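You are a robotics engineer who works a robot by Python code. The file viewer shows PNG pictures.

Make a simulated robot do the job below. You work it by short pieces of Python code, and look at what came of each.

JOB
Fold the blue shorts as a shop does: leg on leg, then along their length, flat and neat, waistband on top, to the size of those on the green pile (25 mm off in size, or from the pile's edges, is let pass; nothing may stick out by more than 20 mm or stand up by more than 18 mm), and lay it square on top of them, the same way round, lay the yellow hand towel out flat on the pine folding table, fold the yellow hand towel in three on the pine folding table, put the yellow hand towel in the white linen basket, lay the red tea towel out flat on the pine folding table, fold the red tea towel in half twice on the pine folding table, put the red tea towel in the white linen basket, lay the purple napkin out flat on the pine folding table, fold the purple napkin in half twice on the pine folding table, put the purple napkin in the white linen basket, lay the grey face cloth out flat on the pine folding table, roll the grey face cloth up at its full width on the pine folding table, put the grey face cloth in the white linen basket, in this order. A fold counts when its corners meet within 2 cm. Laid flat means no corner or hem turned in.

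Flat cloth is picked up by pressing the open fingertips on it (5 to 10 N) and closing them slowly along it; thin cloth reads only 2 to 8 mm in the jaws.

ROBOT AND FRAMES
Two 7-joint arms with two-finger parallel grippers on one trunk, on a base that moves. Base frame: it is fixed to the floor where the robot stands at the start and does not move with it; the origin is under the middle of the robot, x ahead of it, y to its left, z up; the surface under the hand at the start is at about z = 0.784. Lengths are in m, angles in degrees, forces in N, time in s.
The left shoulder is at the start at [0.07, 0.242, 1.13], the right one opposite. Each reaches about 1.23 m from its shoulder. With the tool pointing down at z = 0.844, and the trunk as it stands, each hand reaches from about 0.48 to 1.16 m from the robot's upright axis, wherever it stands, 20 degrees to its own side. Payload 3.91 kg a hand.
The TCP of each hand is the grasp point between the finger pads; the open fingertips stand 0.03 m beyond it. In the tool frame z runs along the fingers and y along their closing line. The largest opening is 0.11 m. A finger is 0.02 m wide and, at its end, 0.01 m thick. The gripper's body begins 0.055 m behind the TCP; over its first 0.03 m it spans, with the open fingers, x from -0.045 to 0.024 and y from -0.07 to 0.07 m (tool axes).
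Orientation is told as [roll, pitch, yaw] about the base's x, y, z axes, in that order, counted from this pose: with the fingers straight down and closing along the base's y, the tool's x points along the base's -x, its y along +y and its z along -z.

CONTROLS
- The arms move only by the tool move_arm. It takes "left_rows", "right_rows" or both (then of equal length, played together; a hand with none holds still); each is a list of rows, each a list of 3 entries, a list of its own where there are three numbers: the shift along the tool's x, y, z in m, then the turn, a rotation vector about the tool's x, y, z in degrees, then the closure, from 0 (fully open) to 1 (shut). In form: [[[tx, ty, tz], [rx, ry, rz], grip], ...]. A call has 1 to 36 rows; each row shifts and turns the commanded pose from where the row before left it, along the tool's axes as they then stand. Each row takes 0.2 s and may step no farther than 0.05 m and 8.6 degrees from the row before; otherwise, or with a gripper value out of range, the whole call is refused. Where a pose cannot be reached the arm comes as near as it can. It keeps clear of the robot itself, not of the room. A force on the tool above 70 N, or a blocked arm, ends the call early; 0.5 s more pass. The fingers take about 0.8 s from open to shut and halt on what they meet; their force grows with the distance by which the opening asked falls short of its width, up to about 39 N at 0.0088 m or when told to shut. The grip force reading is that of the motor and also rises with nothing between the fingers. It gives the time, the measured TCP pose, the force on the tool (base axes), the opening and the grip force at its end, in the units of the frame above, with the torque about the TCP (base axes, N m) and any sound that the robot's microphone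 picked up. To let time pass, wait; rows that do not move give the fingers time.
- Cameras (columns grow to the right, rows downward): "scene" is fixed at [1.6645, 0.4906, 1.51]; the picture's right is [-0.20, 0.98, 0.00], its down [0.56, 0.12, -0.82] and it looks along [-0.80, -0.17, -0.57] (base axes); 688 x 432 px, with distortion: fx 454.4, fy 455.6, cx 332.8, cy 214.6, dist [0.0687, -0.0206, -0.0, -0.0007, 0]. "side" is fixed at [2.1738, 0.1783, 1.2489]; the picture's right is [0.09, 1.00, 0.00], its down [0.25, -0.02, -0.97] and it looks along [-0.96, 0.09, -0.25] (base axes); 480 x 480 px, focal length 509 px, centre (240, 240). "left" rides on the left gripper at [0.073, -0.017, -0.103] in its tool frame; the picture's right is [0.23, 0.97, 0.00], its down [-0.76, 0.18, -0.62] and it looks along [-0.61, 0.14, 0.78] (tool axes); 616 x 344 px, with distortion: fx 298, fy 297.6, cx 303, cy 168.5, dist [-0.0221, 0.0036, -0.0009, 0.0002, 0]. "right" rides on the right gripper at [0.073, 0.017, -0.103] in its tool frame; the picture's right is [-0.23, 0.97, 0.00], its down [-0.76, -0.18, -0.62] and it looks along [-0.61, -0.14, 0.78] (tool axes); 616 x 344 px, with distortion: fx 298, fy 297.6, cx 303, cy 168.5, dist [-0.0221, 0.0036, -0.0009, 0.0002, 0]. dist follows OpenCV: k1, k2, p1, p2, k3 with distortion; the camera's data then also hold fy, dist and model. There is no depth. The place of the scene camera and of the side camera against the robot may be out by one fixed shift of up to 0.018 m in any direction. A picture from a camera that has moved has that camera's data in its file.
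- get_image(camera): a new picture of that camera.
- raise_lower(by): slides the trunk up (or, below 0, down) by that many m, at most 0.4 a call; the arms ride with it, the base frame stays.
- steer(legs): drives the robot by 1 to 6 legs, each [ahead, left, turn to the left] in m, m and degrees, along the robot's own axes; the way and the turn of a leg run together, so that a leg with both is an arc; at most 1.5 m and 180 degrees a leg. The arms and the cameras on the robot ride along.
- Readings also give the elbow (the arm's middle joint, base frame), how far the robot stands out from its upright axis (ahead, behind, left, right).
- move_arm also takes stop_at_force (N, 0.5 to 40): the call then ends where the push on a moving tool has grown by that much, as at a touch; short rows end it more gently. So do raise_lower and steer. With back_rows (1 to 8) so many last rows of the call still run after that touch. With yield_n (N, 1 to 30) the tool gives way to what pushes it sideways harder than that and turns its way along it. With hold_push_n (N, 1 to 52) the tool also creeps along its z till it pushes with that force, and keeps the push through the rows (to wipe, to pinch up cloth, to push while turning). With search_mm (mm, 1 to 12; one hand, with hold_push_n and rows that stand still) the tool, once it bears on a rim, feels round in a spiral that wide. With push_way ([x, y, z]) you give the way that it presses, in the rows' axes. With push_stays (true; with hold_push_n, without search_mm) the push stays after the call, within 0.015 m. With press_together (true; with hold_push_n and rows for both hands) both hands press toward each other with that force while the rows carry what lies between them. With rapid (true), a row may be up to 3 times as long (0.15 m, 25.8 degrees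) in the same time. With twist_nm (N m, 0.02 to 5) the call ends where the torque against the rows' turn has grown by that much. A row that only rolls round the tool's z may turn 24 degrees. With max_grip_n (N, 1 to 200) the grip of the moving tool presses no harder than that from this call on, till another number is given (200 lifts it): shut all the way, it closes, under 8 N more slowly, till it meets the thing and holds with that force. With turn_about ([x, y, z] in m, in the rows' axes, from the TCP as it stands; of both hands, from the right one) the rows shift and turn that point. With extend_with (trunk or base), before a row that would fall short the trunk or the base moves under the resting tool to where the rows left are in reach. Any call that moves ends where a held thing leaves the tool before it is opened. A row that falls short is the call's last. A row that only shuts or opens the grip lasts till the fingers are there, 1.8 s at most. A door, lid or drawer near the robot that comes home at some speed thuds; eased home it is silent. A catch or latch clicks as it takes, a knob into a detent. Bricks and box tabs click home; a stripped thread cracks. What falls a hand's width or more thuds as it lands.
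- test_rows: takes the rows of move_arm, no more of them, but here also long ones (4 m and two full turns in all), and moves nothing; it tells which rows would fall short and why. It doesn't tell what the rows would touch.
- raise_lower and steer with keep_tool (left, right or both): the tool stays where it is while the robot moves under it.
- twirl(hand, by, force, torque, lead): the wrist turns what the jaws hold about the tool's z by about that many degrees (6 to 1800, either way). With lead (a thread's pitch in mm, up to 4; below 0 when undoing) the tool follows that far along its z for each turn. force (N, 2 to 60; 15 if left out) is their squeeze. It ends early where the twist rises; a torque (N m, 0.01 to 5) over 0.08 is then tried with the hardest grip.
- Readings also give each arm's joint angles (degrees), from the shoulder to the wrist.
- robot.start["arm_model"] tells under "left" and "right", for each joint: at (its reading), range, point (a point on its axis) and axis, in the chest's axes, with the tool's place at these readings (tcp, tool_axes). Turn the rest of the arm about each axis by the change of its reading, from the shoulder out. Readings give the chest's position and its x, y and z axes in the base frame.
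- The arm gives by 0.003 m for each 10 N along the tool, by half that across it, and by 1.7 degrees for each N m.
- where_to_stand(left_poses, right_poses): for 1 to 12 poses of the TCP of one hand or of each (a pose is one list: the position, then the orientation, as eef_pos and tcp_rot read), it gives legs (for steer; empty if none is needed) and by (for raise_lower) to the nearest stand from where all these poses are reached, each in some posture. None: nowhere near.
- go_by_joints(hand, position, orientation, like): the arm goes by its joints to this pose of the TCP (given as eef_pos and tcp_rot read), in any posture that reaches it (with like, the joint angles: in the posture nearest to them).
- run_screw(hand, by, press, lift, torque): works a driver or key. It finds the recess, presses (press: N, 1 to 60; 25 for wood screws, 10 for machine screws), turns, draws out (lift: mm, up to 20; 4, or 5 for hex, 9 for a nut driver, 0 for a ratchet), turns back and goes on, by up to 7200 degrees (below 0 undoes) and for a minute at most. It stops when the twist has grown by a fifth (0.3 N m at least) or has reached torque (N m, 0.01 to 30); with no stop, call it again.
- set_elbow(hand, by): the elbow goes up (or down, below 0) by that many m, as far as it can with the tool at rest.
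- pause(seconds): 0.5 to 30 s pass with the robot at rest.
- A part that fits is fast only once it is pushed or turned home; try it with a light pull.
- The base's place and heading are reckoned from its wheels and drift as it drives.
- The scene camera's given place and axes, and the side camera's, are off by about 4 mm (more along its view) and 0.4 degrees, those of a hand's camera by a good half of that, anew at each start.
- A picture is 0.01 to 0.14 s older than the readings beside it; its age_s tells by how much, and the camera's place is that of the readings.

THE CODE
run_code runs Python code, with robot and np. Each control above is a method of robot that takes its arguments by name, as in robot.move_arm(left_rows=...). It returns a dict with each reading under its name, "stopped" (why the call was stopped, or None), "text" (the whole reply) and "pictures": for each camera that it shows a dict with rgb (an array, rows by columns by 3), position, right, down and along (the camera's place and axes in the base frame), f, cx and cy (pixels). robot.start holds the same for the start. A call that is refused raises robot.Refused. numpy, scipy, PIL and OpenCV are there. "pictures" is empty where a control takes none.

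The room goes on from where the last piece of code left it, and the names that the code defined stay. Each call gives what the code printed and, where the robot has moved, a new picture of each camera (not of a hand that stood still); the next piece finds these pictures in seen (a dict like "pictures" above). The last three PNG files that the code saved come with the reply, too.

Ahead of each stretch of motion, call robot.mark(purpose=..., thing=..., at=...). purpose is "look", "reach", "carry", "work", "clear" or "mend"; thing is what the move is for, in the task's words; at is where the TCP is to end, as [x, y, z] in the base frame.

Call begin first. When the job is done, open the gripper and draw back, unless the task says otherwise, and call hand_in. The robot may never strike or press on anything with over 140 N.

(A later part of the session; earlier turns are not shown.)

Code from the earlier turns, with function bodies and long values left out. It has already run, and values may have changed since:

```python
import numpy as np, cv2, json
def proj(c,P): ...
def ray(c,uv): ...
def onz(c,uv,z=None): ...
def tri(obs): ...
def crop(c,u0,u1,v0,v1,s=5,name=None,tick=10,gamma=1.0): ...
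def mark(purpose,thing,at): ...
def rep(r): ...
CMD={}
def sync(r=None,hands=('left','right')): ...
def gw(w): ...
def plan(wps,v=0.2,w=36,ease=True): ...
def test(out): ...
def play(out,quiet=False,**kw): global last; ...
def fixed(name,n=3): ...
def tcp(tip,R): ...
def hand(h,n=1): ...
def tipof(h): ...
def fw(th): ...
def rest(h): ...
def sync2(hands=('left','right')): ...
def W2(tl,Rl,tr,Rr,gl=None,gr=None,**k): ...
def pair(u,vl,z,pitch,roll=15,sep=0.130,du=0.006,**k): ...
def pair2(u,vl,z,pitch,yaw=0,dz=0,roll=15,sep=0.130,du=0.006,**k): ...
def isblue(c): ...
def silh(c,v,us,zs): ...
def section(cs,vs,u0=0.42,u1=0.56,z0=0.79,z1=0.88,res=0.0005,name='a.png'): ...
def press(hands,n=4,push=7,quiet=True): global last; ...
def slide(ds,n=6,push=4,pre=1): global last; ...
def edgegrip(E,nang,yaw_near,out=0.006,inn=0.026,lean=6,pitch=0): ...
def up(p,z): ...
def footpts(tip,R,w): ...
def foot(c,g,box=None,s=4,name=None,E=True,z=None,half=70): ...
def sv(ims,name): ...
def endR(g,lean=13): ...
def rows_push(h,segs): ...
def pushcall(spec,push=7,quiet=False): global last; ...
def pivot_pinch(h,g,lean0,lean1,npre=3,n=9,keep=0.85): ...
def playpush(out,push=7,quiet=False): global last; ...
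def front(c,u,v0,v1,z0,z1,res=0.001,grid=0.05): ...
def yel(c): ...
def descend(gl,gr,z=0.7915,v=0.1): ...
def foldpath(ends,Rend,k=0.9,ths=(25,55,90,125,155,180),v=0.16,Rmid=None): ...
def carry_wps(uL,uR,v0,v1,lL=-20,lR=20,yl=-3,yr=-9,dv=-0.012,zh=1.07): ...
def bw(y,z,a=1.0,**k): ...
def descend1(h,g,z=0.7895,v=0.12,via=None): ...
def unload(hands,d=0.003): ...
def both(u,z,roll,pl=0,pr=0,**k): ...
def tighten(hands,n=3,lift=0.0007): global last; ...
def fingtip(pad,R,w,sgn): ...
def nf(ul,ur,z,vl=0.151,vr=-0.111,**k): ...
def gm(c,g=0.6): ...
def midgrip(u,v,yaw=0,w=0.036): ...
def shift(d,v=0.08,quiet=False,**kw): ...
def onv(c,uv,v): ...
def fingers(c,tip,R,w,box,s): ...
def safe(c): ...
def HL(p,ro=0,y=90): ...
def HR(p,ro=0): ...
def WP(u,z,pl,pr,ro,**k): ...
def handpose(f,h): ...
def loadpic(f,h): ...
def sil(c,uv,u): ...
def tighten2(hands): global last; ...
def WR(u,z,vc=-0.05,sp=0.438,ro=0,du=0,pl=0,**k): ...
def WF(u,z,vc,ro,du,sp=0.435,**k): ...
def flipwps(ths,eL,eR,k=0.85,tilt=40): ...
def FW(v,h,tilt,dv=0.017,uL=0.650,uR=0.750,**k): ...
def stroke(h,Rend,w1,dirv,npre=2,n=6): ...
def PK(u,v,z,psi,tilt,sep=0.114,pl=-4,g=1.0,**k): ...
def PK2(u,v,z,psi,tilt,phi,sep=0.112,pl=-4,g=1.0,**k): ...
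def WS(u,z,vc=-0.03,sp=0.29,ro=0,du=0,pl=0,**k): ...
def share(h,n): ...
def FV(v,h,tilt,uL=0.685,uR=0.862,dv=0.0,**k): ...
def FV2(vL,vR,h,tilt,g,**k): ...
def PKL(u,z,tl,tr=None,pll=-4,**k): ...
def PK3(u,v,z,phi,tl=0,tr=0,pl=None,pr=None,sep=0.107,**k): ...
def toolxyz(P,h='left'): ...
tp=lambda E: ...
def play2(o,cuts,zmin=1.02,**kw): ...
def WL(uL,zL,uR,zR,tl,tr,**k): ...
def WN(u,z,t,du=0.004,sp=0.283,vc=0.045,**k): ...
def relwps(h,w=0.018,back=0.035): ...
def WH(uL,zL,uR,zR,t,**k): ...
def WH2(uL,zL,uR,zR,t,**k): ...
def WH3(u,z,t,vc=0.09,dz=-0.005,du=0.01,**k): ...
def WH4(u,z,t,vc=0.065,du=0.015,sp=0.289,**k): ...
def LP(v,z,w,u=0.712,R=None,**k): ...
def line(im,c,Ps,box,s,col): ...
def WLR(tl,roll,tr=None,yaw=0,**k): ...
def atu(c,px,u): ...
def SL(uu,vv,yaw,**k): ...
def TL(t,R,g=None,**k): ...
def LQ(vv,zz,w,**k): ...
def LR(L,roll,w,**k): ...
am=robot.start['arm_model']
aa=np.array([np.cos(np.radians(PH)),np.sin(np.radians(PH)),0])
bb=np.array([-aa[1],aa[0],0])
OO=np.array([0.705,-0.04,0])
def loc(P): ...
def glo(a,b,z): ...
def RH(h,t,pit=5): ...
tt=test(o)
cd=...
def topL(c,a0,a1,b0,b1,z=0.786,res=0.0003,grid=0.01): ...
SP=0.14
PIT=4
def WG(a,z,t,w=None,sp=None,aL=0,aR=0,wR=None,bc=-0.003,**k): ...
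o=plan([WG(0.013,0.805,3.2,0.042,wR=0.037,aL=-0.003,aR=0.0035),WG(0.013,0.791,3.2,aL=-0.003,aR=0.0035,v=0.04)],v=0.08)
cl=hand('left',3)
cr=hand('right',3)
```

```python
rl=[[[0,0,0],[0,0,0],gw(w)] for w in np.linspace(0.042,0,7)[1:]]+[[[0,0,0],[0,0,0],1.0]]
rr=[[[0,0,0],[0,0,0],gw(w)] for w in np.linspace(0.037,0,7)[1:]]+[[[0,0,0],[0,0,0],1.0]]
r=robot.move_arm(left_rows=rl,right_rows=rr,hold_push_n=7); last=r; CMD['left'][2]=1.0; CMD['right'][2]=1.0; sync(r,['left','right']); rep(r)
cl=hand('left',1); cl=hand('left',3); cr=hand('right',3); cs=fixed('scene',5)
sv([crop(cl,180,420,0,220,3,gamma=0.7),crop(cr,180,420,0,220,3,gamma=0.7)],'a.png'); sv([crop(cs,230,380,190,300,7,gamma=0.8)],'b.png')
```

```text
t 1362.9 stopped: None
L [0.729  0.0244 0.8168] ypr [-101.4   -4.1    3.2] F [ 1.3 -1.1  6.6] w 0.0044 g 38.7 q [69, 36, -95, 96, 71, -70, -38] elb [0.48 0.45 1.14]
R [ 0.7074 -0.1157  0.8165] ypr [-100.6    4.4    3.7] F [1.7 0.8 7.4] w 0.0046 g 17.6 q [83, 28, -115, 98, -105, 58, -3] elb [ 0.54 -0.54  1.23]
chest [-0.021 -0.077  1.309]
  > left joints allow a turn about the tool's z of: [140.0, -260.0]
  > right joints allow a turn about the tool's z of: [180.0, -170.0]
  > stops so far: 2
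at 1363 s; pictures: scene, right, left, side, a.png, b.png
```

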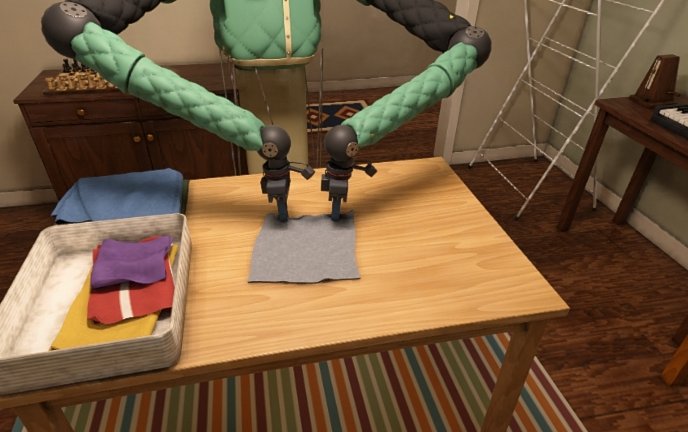

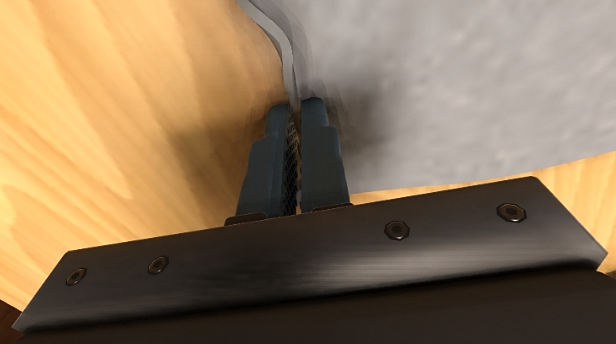

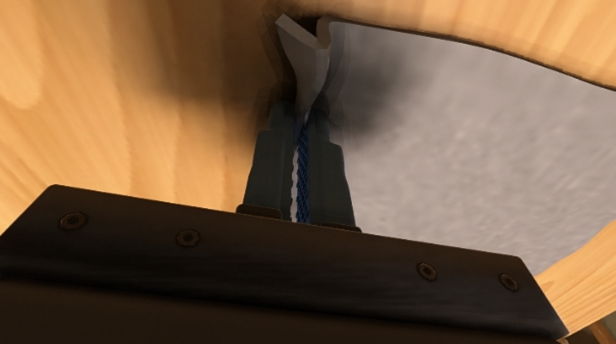

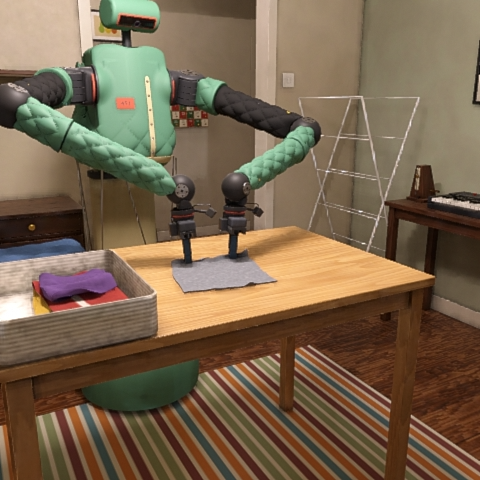

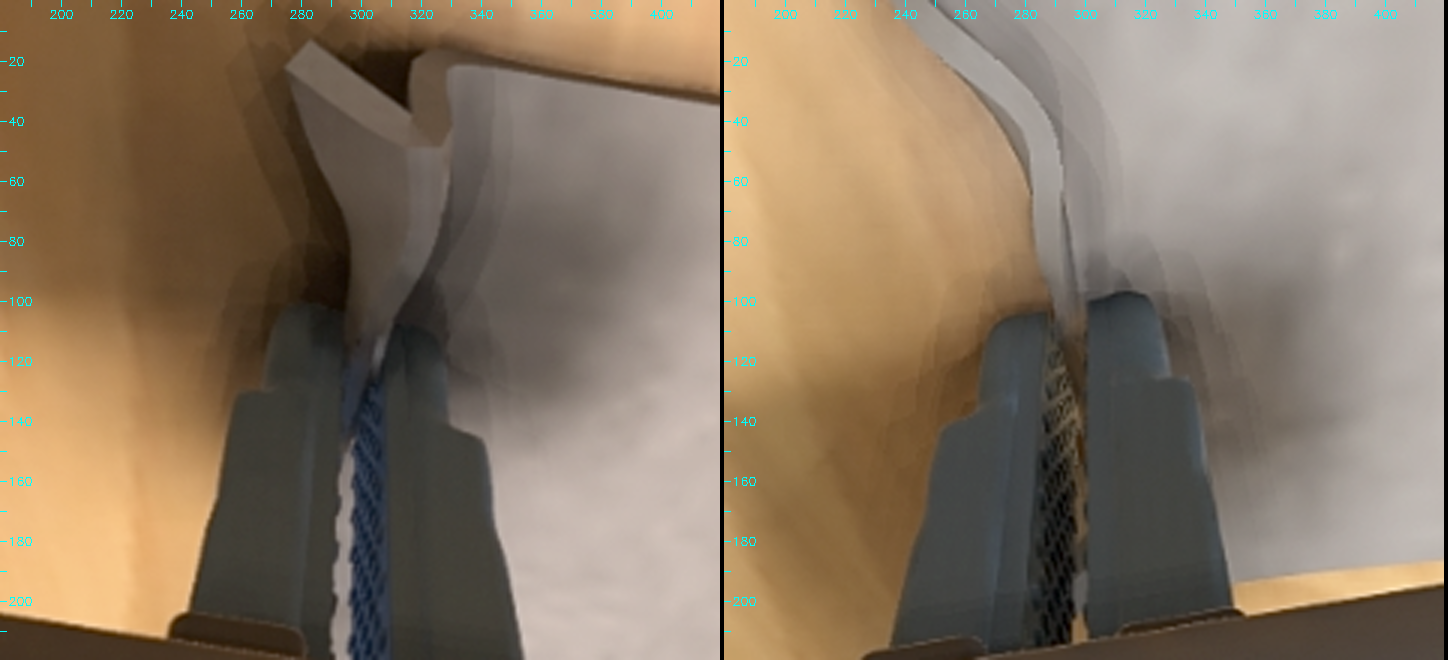

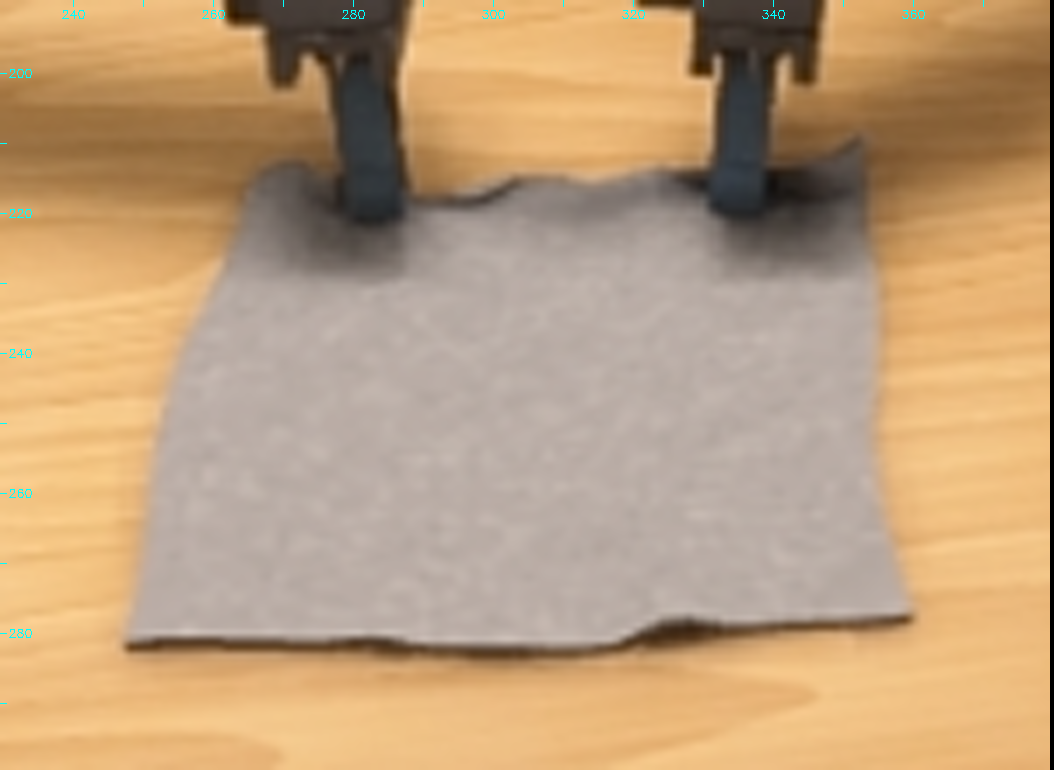

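```python
sync2(['left','right'])
kw=dict(aL=-0.002,aR=0.002)
o=plan([WG(0.017,0.803,-2,v=0.05,**kw),WG(0.036,0.824,-22,**kw),WG(0.058,0.824,-42,**kw),WG(0.072,0.813,-54,**kw)],v=0.08,w=28)
tt=test(o); print(len(o['left']),tt)
if tt.startswith('every'):
    mark('work','grey face cloth',o['left'][-1][0])
    r=play2(o,[0.55],max_grip_n=14)
def look():
    global cl,cr,cs,cd
    cl=hand('left',1); cl=hand('left',3); cr=hand('right',3); cs=fixed('scene',4); cd=fixed('side',4)
    sv([crop(cl,120,480,0,240,3,gamma=0.7),crop(cr,120,480,0,240,3,gamma=0.7)],'a.png'); sv([crop(cs,230,380,190,300,6,gamma=0.8),crop(cd,160,290,230,305,7,gamma=0.8)],'b.png')
look()
```

```text
13 every row is in reach
  ! off left [ 0.0015 -0.0021 -0.0035] 0.6
  ! off right [-0.0014 -0.0007 -0.0049] 0.4
elbow [ 0.55 -0.53  1.21]
t 1367.2 stopped: None
L [0.8105 0.0082 0.829 ] ypr [-97.5  -2.4 -54.2] F [ 0.  -1.6 -0.8] w 0.0048 g 14.2 q [72, 9, -103, 41, 115, -115, -65] elb [0.56 0.22 1.14]
R [ 0.7868 -0.1361  0.8277] ypr [-104.3    2.6  -54.2] F [-0.4  2.5  0. ] w 0.0048 g 14.2 q [72, 16, -103, 52, -50, 101, -44] elb [ 0.56 -0.43  1.14]
chest [-0.019 -0.078  1.311]
  > left joints allow a turn about the tool's z of: [100.0, -240.0]
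  > right joints allow a turn about the tool's z of: [230.0, -130.0]
  > stops so far: 2
  ! off left [ 0.001  -0.0009 -0.0056] 0.3
  ! off right [-0.0004 -0.0016 -0.0044] 0.3
at 1367 s; pictures: scene, right, left, side, b.png
```

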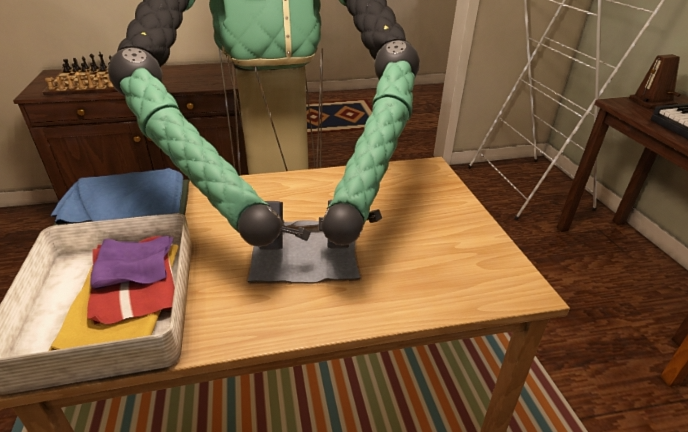

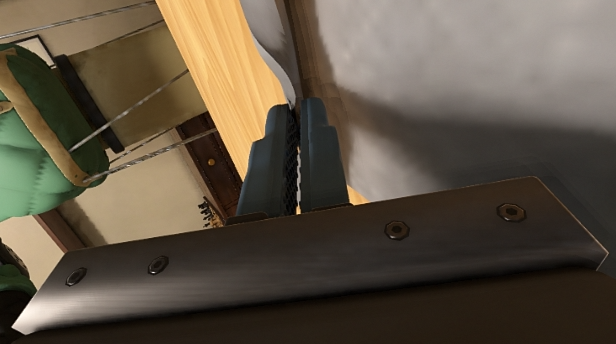

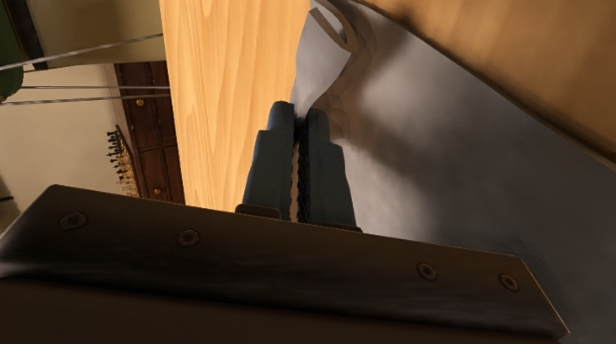

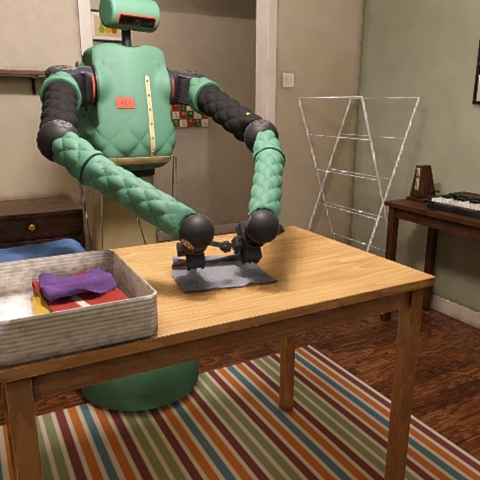

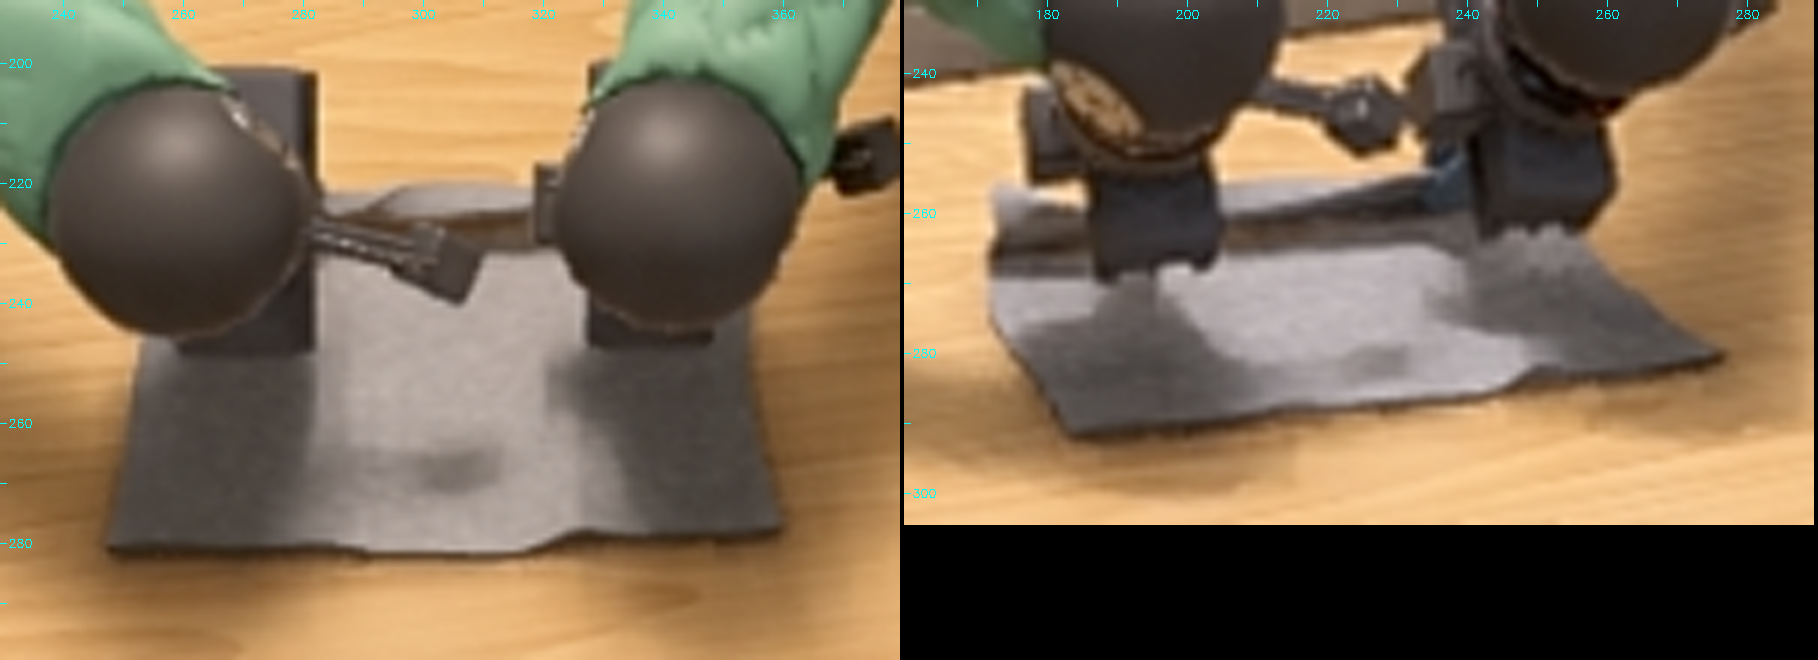

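```python
def look():
    global cl,cr,cs,cd
    cl=hand('left',1); cl=hand('left',3); cr=hand('right',3); cs=fixed('scene',4); cd=fixed('side',4)
    sv([crop(cl,150,460,0,240,3,gamma=0.6),crop(cr,150,460,0,240,3,gamma=0.6)],'a.png'); sv([crop(cs,230,380,190,300,6,gamma=0.8),crop(cd,160,290,230,305,7,gamma=0.8)],'b.png')
sv([crop(cl,240,420,0,150,5,gamma=0.5),crop(cr,210,390,0,150,5,gamma=0.6)],'a.png')
for h in ('left','right'):
    p,R=rest(h); print(h,loc(p+0.03*R[:,2]).round(4),loc(tipof(h)).round(4))
def atb(c,px,b):
    D=ray(c,[px])[0]; t=(b-(c['position']-OO)@bb)/(D@bb); return loc(c['position']+D*t).round(4)
print([atb(cl,px,0.12).tolist() for px in [(311,9),(351,49),(350,30),(330,5),(318,0)]])
```

```text
left [0.0678 0.0649 0.8121] [0.069 0.066 0.817]
right [ 0.0745 -0.0772  0.8095] [ 0.0745 -0.075   0.8145]
[[0.074, 0.12, 0.8247], [0.1045, 0.12, 0.8325], [0.0915, 0.12, 0.8213], [0.0684, 0.12, 0.8114], [0.0635, 0.12, 0.8137]]
at 1367 s; pictures: a.png
```

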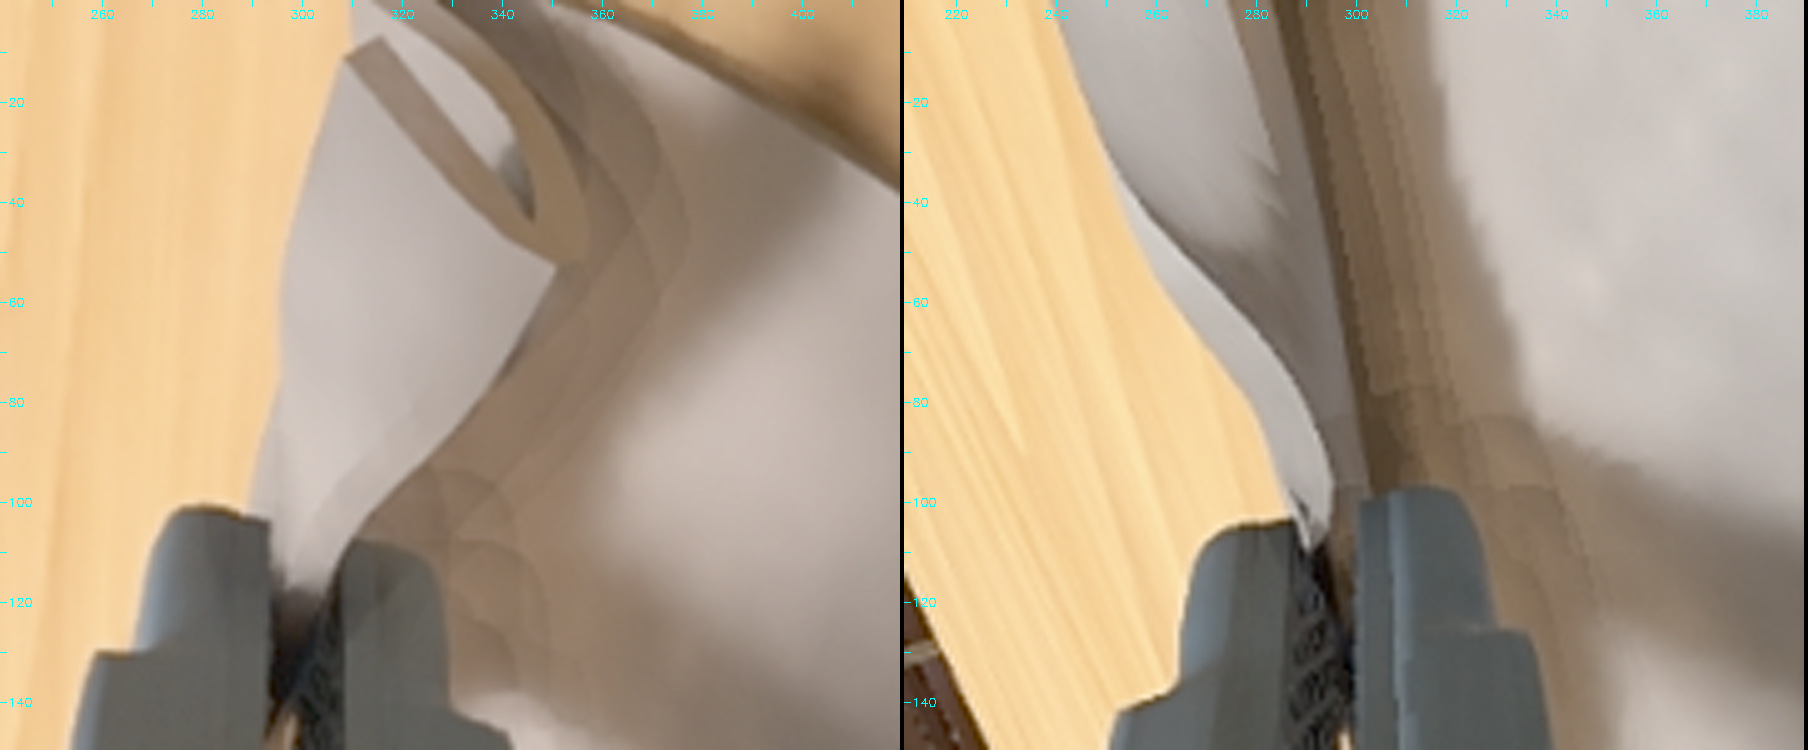

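```python
def LG(a,z,t,w,**k):
    """a,z = tip of the lower (front) pad for t<0"""
    th=np.radians(t); n=np.array([np.cos(th),np.sin(th)])*np.sign(t)
    return WG(a+n[0]*w/2,z+n[1]*w/2,t,w,**k)
o0=plan([WG(0.080,0.809,-52,**kw)],v=0.03)
o1w=[LG(0.082,0.808,-52,0.018,n=3,**kw)]
CM=dict(CMD)
for h in o0: CMD[h]=list(o0[h][-1])
o1=plan(o1w,v=0.05)
for h in o0: CMD[h]=list(o1[h][-1])
o2=plan([LG(0.112,0.812,-48,0.018,v=0.05,**kw),WG(0.112,0.85,-25,0.05,**kw),WG(0.085,0.85,0,0.085,**kw)],v=0.1,w=36)
CMD.update(CM)
tt=test({h:o0[h]+o1[h]+o2[h] for h in o0}); print(tt)
if tt.startswith('every'):
    r=play({h:o0[h]+o1[h]+[o1[h][-1]] for h in o0},quiet=True,max_grip_n=200); print(r['left_grip_width'],r['right_grip_width'],r['stopped'])
    mark('reach','grey face cloth',o2['left'][-1][0])
    r=play(o2); look()
```

```text
every row is in reach
  ! off left [ 0.     -0.0008 -0.0047] 0.5
  ! off right [-0.0019  0.0007 -0.0039] 0.4
0.018 0.0181 None
t 1372.4 stopped: None
L [0.8007 0.0118 0.8795] ypr [-100.7   -4.3   -0.3] F [1.3 0.3 0. ] w 0.0851 g 0.1 q [81, 30, -103, 87, 86, -69, -43] elb [0.53 0.41 1.23]
R [ 0.775  -0.132   0.8767] ypr [-101.1    3.9   -0.4] F [-0.3 -0.3  0.1] w 0.0853 g 0.1 q [87, 28, -113, 91, -92, 62, -15] elb [ 0.55 -0.54  1.27]
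chest [-0.019 -0.077  1.312]
  > left joints allow a turn about the tool's z of: [130.0, -210.0]
  > right joints allow a turn about the tool's z of: [180.0, -150.0]
  > stops so far: 2
  ! off left [ 0.0023  0.0006 -0.0044] 0.5
  ! off right [-0.0012  0.0003 -0.0047] 0.4
at 1372 s; pictures: scene, right, left, side, a.png, b.png
```

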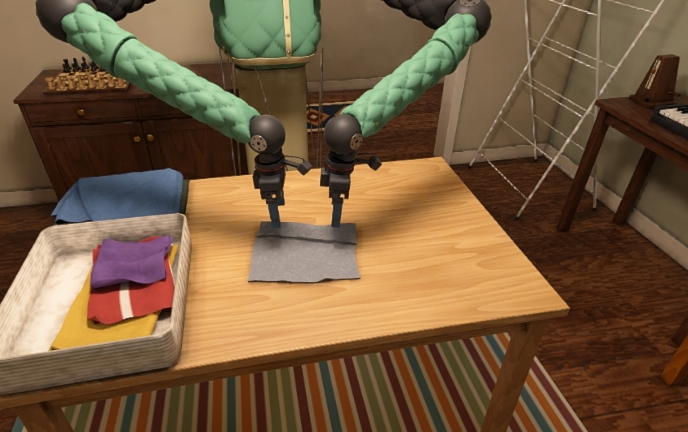

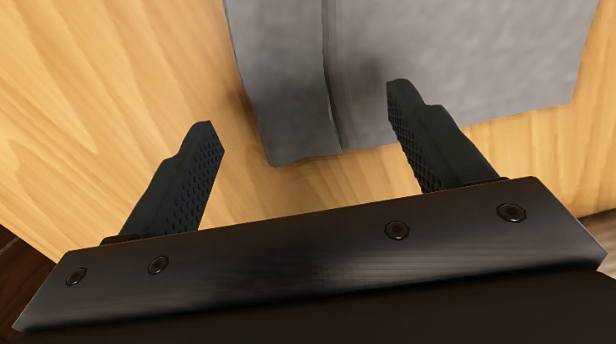

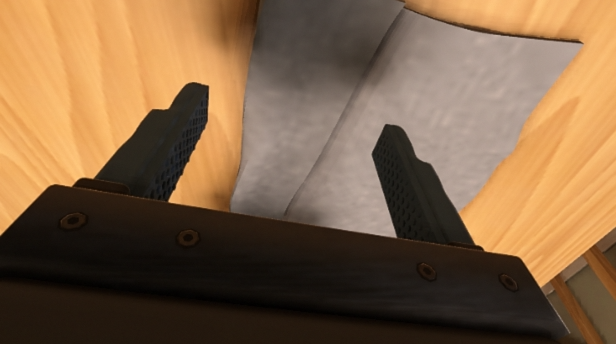

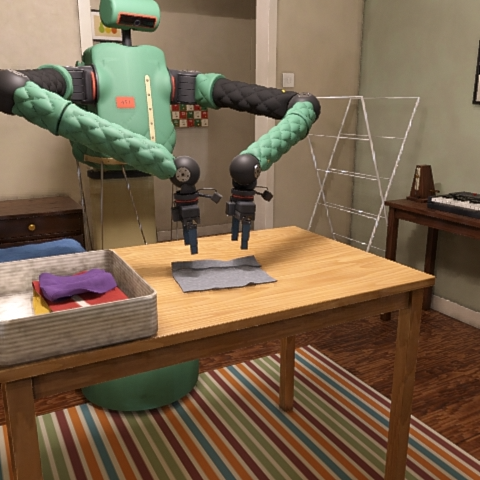

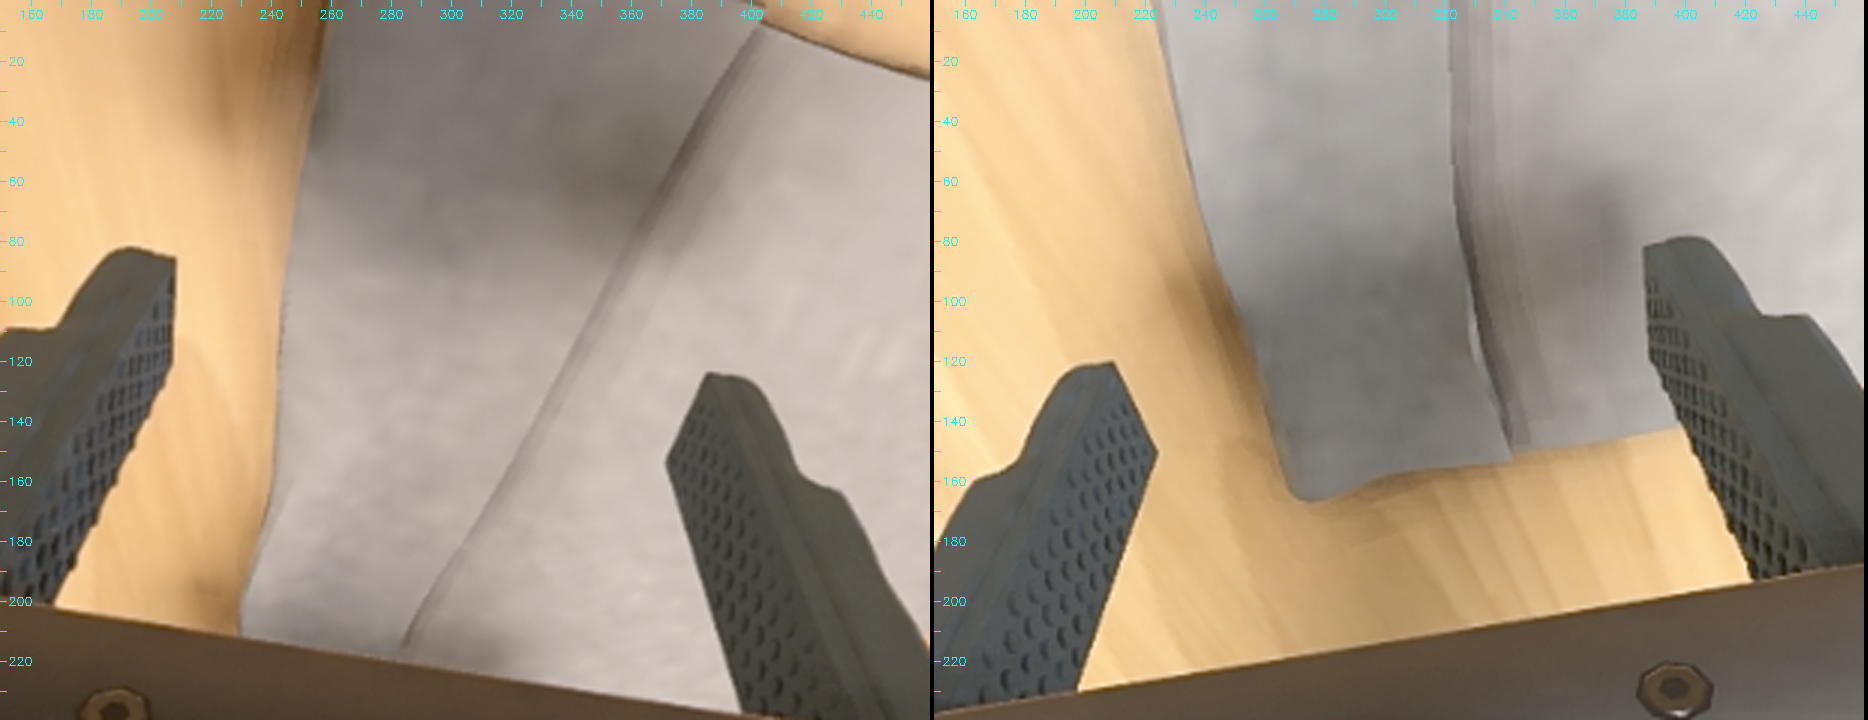

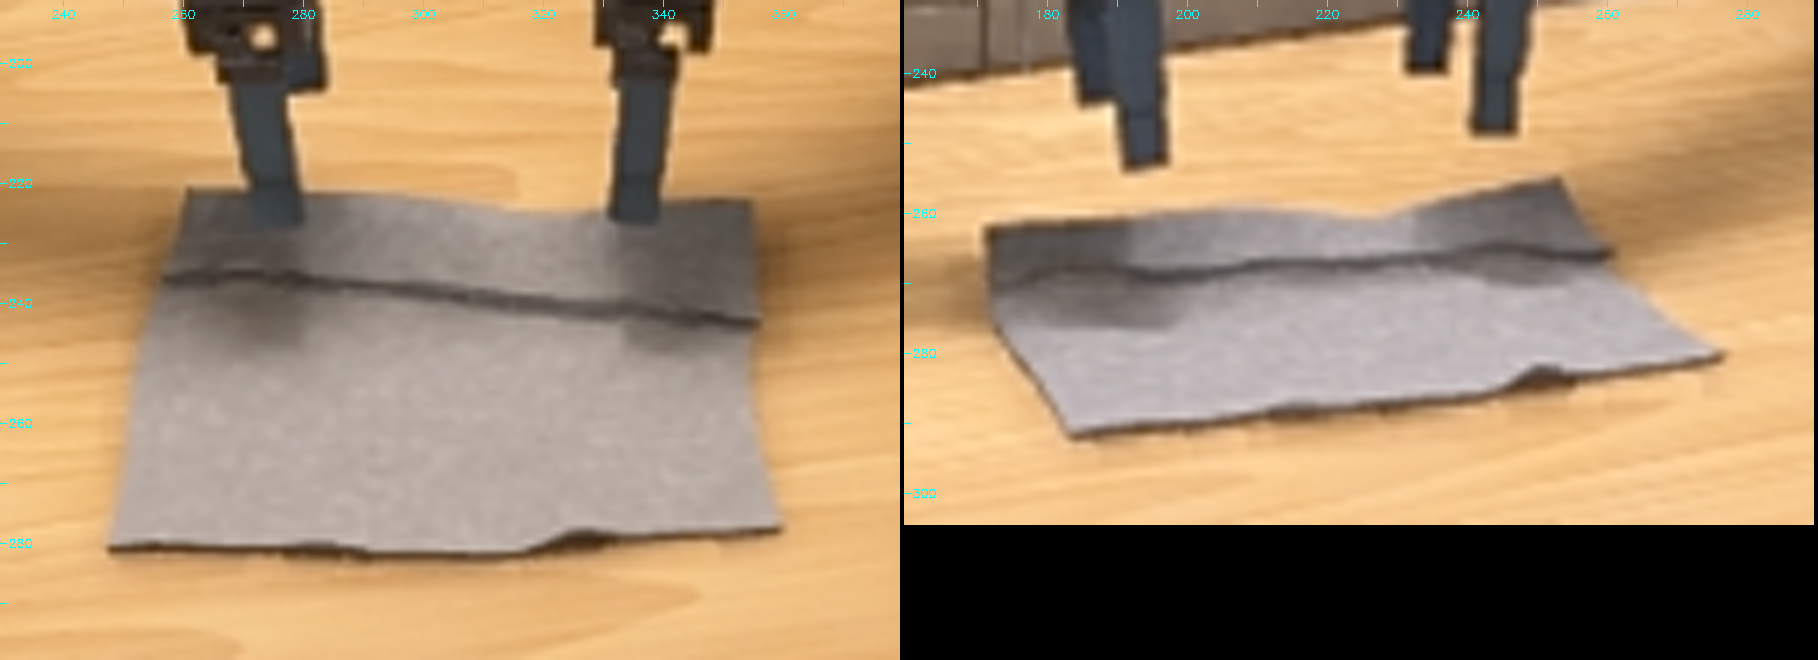

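```python
sv([topL(cl,0.02,0.17,-0.05,0.14,z=0.795),topL(cr,0.02,0.17,-0.15,0.0,z=0.795)],'a.png')
print('hem',[loc(tri([(cs,a),(cd,b)])[0]).round(3).tolist() for a,b in [((256,235),(173,269.5)),((356,242.5),(261,265.3))]])
print('fold ends',[loc(tri([(cs,a),(cd,b)])[0]).round(3).tolist() for a,b in [((260.5,220.7),(170.7,262)),((354.7,222.7),(253.3,255))]])
print('far',loc(onz(cs,[(247,280.5),(360,277)],0.788)).round(3))
```

```text
hem [[0.104, -0.131, 0.796], [0.126, 0.122, 0.793]]
fold ends [[0.046, -0.128, 0.8], [0.057, 0.12, 0.805]]
far [[ 0.26  -0.13   0.788]
 [ 0.245  0.127  0.788]]
at 1372 s; pictures: a.png
```

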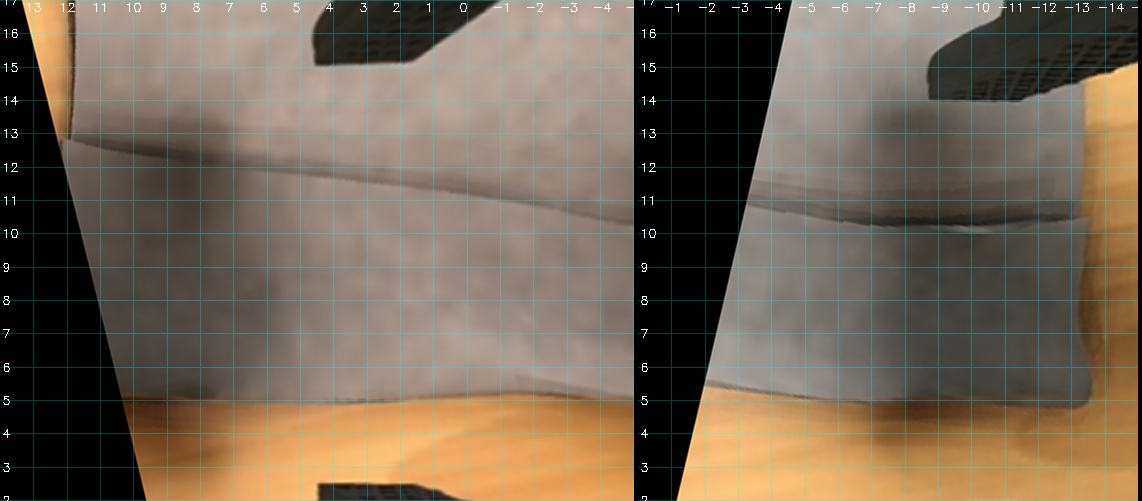

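```python
OFF={'left':np.array([-0.001,-0.001,0.0045]),'right':np.array([0.001,-0.001,0.004])}
BC=-0.003
def HP(h,a,z,t,w=None,b=None):
    b=BC+(SP/2 if h=='left' else -SP/2) if b is None else b
    R=RH(h,t,PIT); o_=OFF[h]
    return (tcp(glo(a+o_[0],b+o_[1],z+o_[2]),R),R,None if w is None else gw(w))
def W(l,r,**k): return dict(left=HP('left',*l),right=HP('right',*r),**k)
def where():
    for h in ('left','right'):
        p,R=rest(h); print(h,'is',loc(p+0.03*R[:,2]).round(4),'cmd',loc(tipof(h)).round(4))
o=plan([W((0.0865,0.815,0,0.080),(0.0765,0.815,0,0.066)),W((0.0865,0.7915,0),(0.0765,0.7915,0),v=0.04)],v=0.08)
r=play(o); where(); look()
```

```text
t 1374.0 stopped: None
L [0.8024 0.0094 0.8215] ypr [-100.8   -4.3   -0.2] F [-0.  -0.1  0. ] w 0.0802 g 0.1 q [78, 29, -105, 84, 85, -66, -44] elb [0.53 0.39 1.19]
R [ 0.7656 -0.1298  0.8215] ypr [-101.1    4.    -0.2] F [ 0.5 -0.1  0.3] w 0.0658 g 0.1 q [84, 26, -115, 89, -94, 59, -14] elb [ 0.55 -0.53  1.24]
chest [-0.021 -0.077  1.308]
  > left joints allow a turn about the tool's z of: [120.0, -220.0]
  > right joints allow a turn about the tool's z of: [180.0, -150.0]
  > stops so far: 2
  ! off left [ 0.0004 -0.0011 -0.0044] 0.4
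  ! off right [-0.001  -0.0003 -0.0039] 0.2
left is [0.0843 0.0657 0.7938] cmd [0.0855 0.066  0.796 ]
right is [ 0.0761 -0.0749  0.7909] cmd [ 0.0775 -0.074   0.7955]
at 1374 s; pictures: scene, right, left, side, a.png, b.png
```

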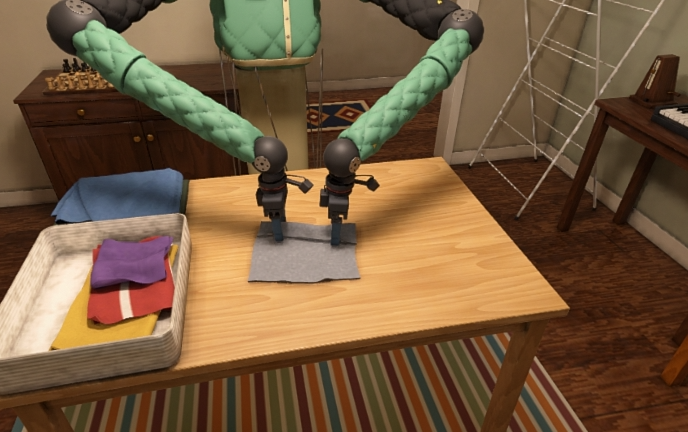

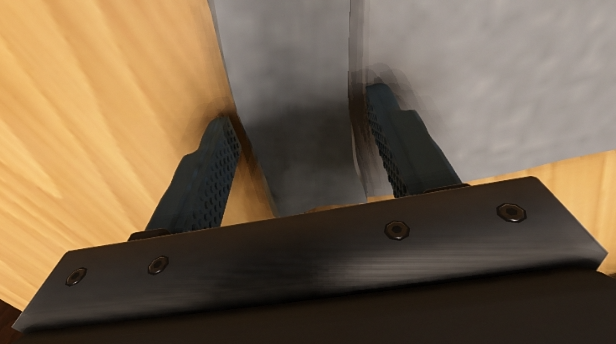

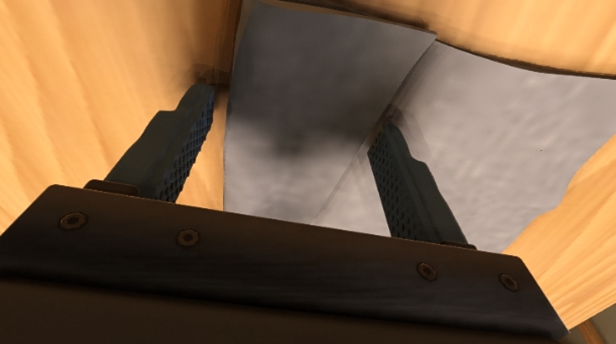

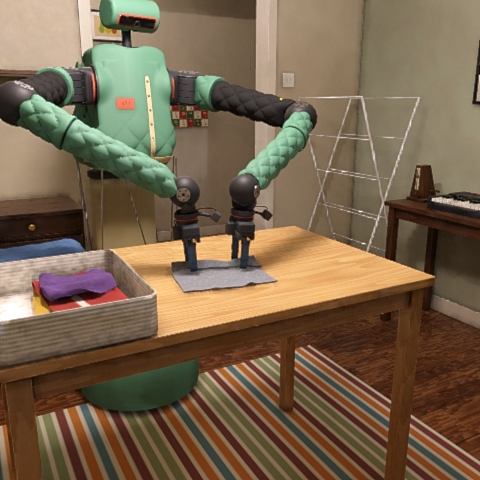

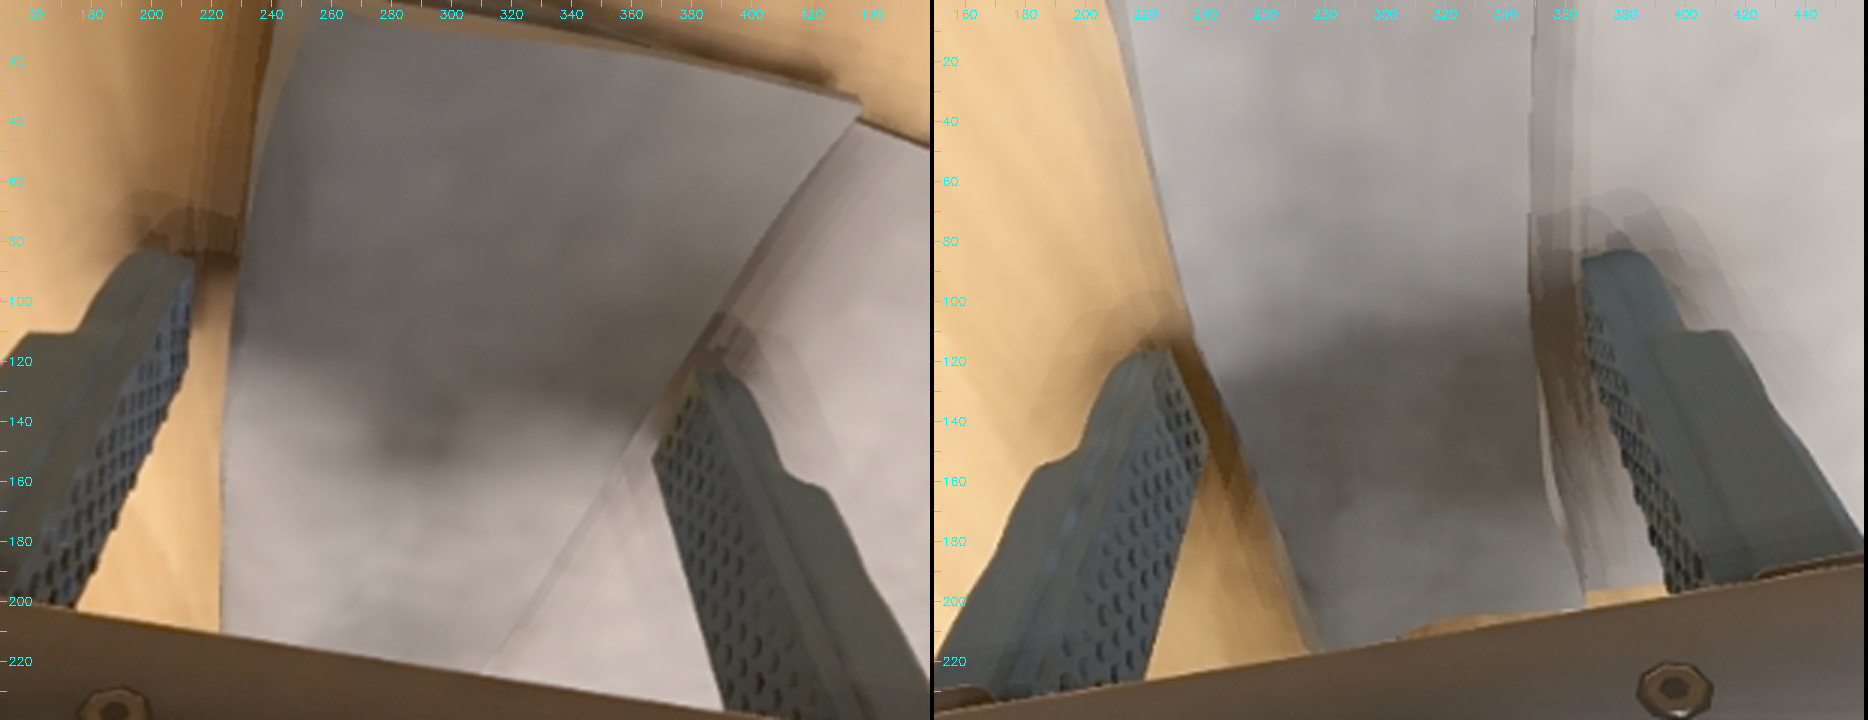

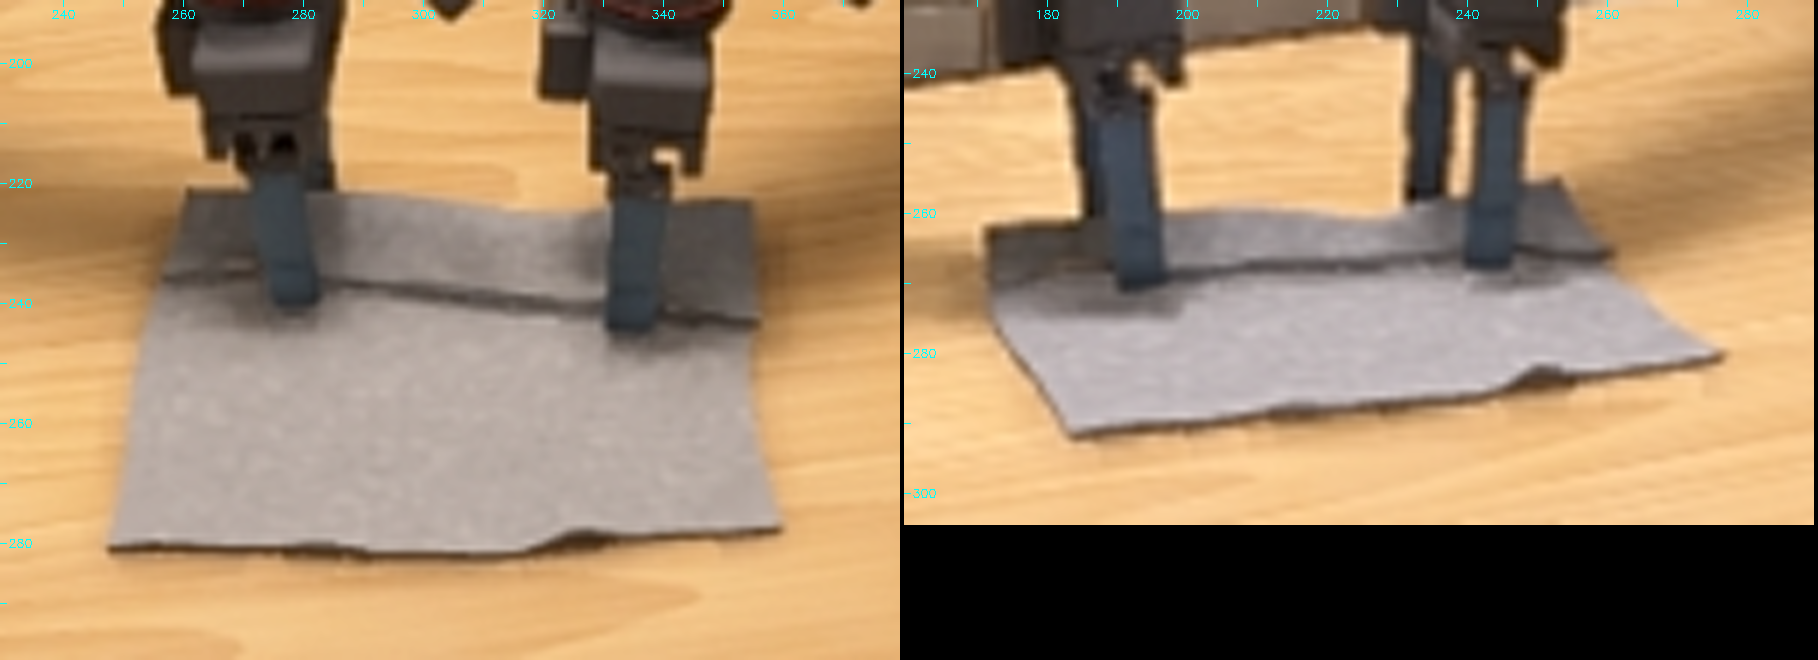

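```python
o=plan([W((0.0875,0.7885,0,0.076),(0.0775,0.7905,0,0.063),n=2),W((0.072,0.7885,0,0.040),(0.0695,0.7905,0,0.038),n=6)],v=0.03)
mark('work','grey face cloth',o['left'][-1][0])
r=play(o); r=robot.pause(seconds=0.5); where(); look()
```

```text
t 1376.6 stopped: None
L [0.7885 0.0121 0.8198] ypr [-100.8   -4.2   -0.2] F [ 0.  -0.4  1. ] w 0.0397 g 0.0 q [78, 30, -105, 86, 84, -66, -43] elb [0.53 0.4  1.19]
R [ 0.7594 -0.1272  0.82  ] ypr [-101.2    3.8   -0.3] F [ 0.1 -0.2  0.6] w 0.0368 g 0.3 q [84, 26, -115, 90, -94, 59, -13] elb [ 0.55 -0.53  1.24]
chest [-0.021 -0.077  1.308]
  > left joints allow a turn about the tool's z of: [130.0, -210.0]
  > right joints allow a turn about the tool's z of: [180.0, -160.0]
  > stops so far: 2
  ! off left [ 0.0008 -0.0011 -0.0031] 0.3
  ! off right [-0.0003  0.0009 -0.0044] 0.4
left is [0.0708 0.0649 0.7899] cmd [0.071 0.066 0.793]
right is [ 0.0683 -0.0732  0.7897] cmd [ 0.0705 -0.074   0.7945]
at 1377 s; pictures: scene, right, left, side, a.png, b.png
```

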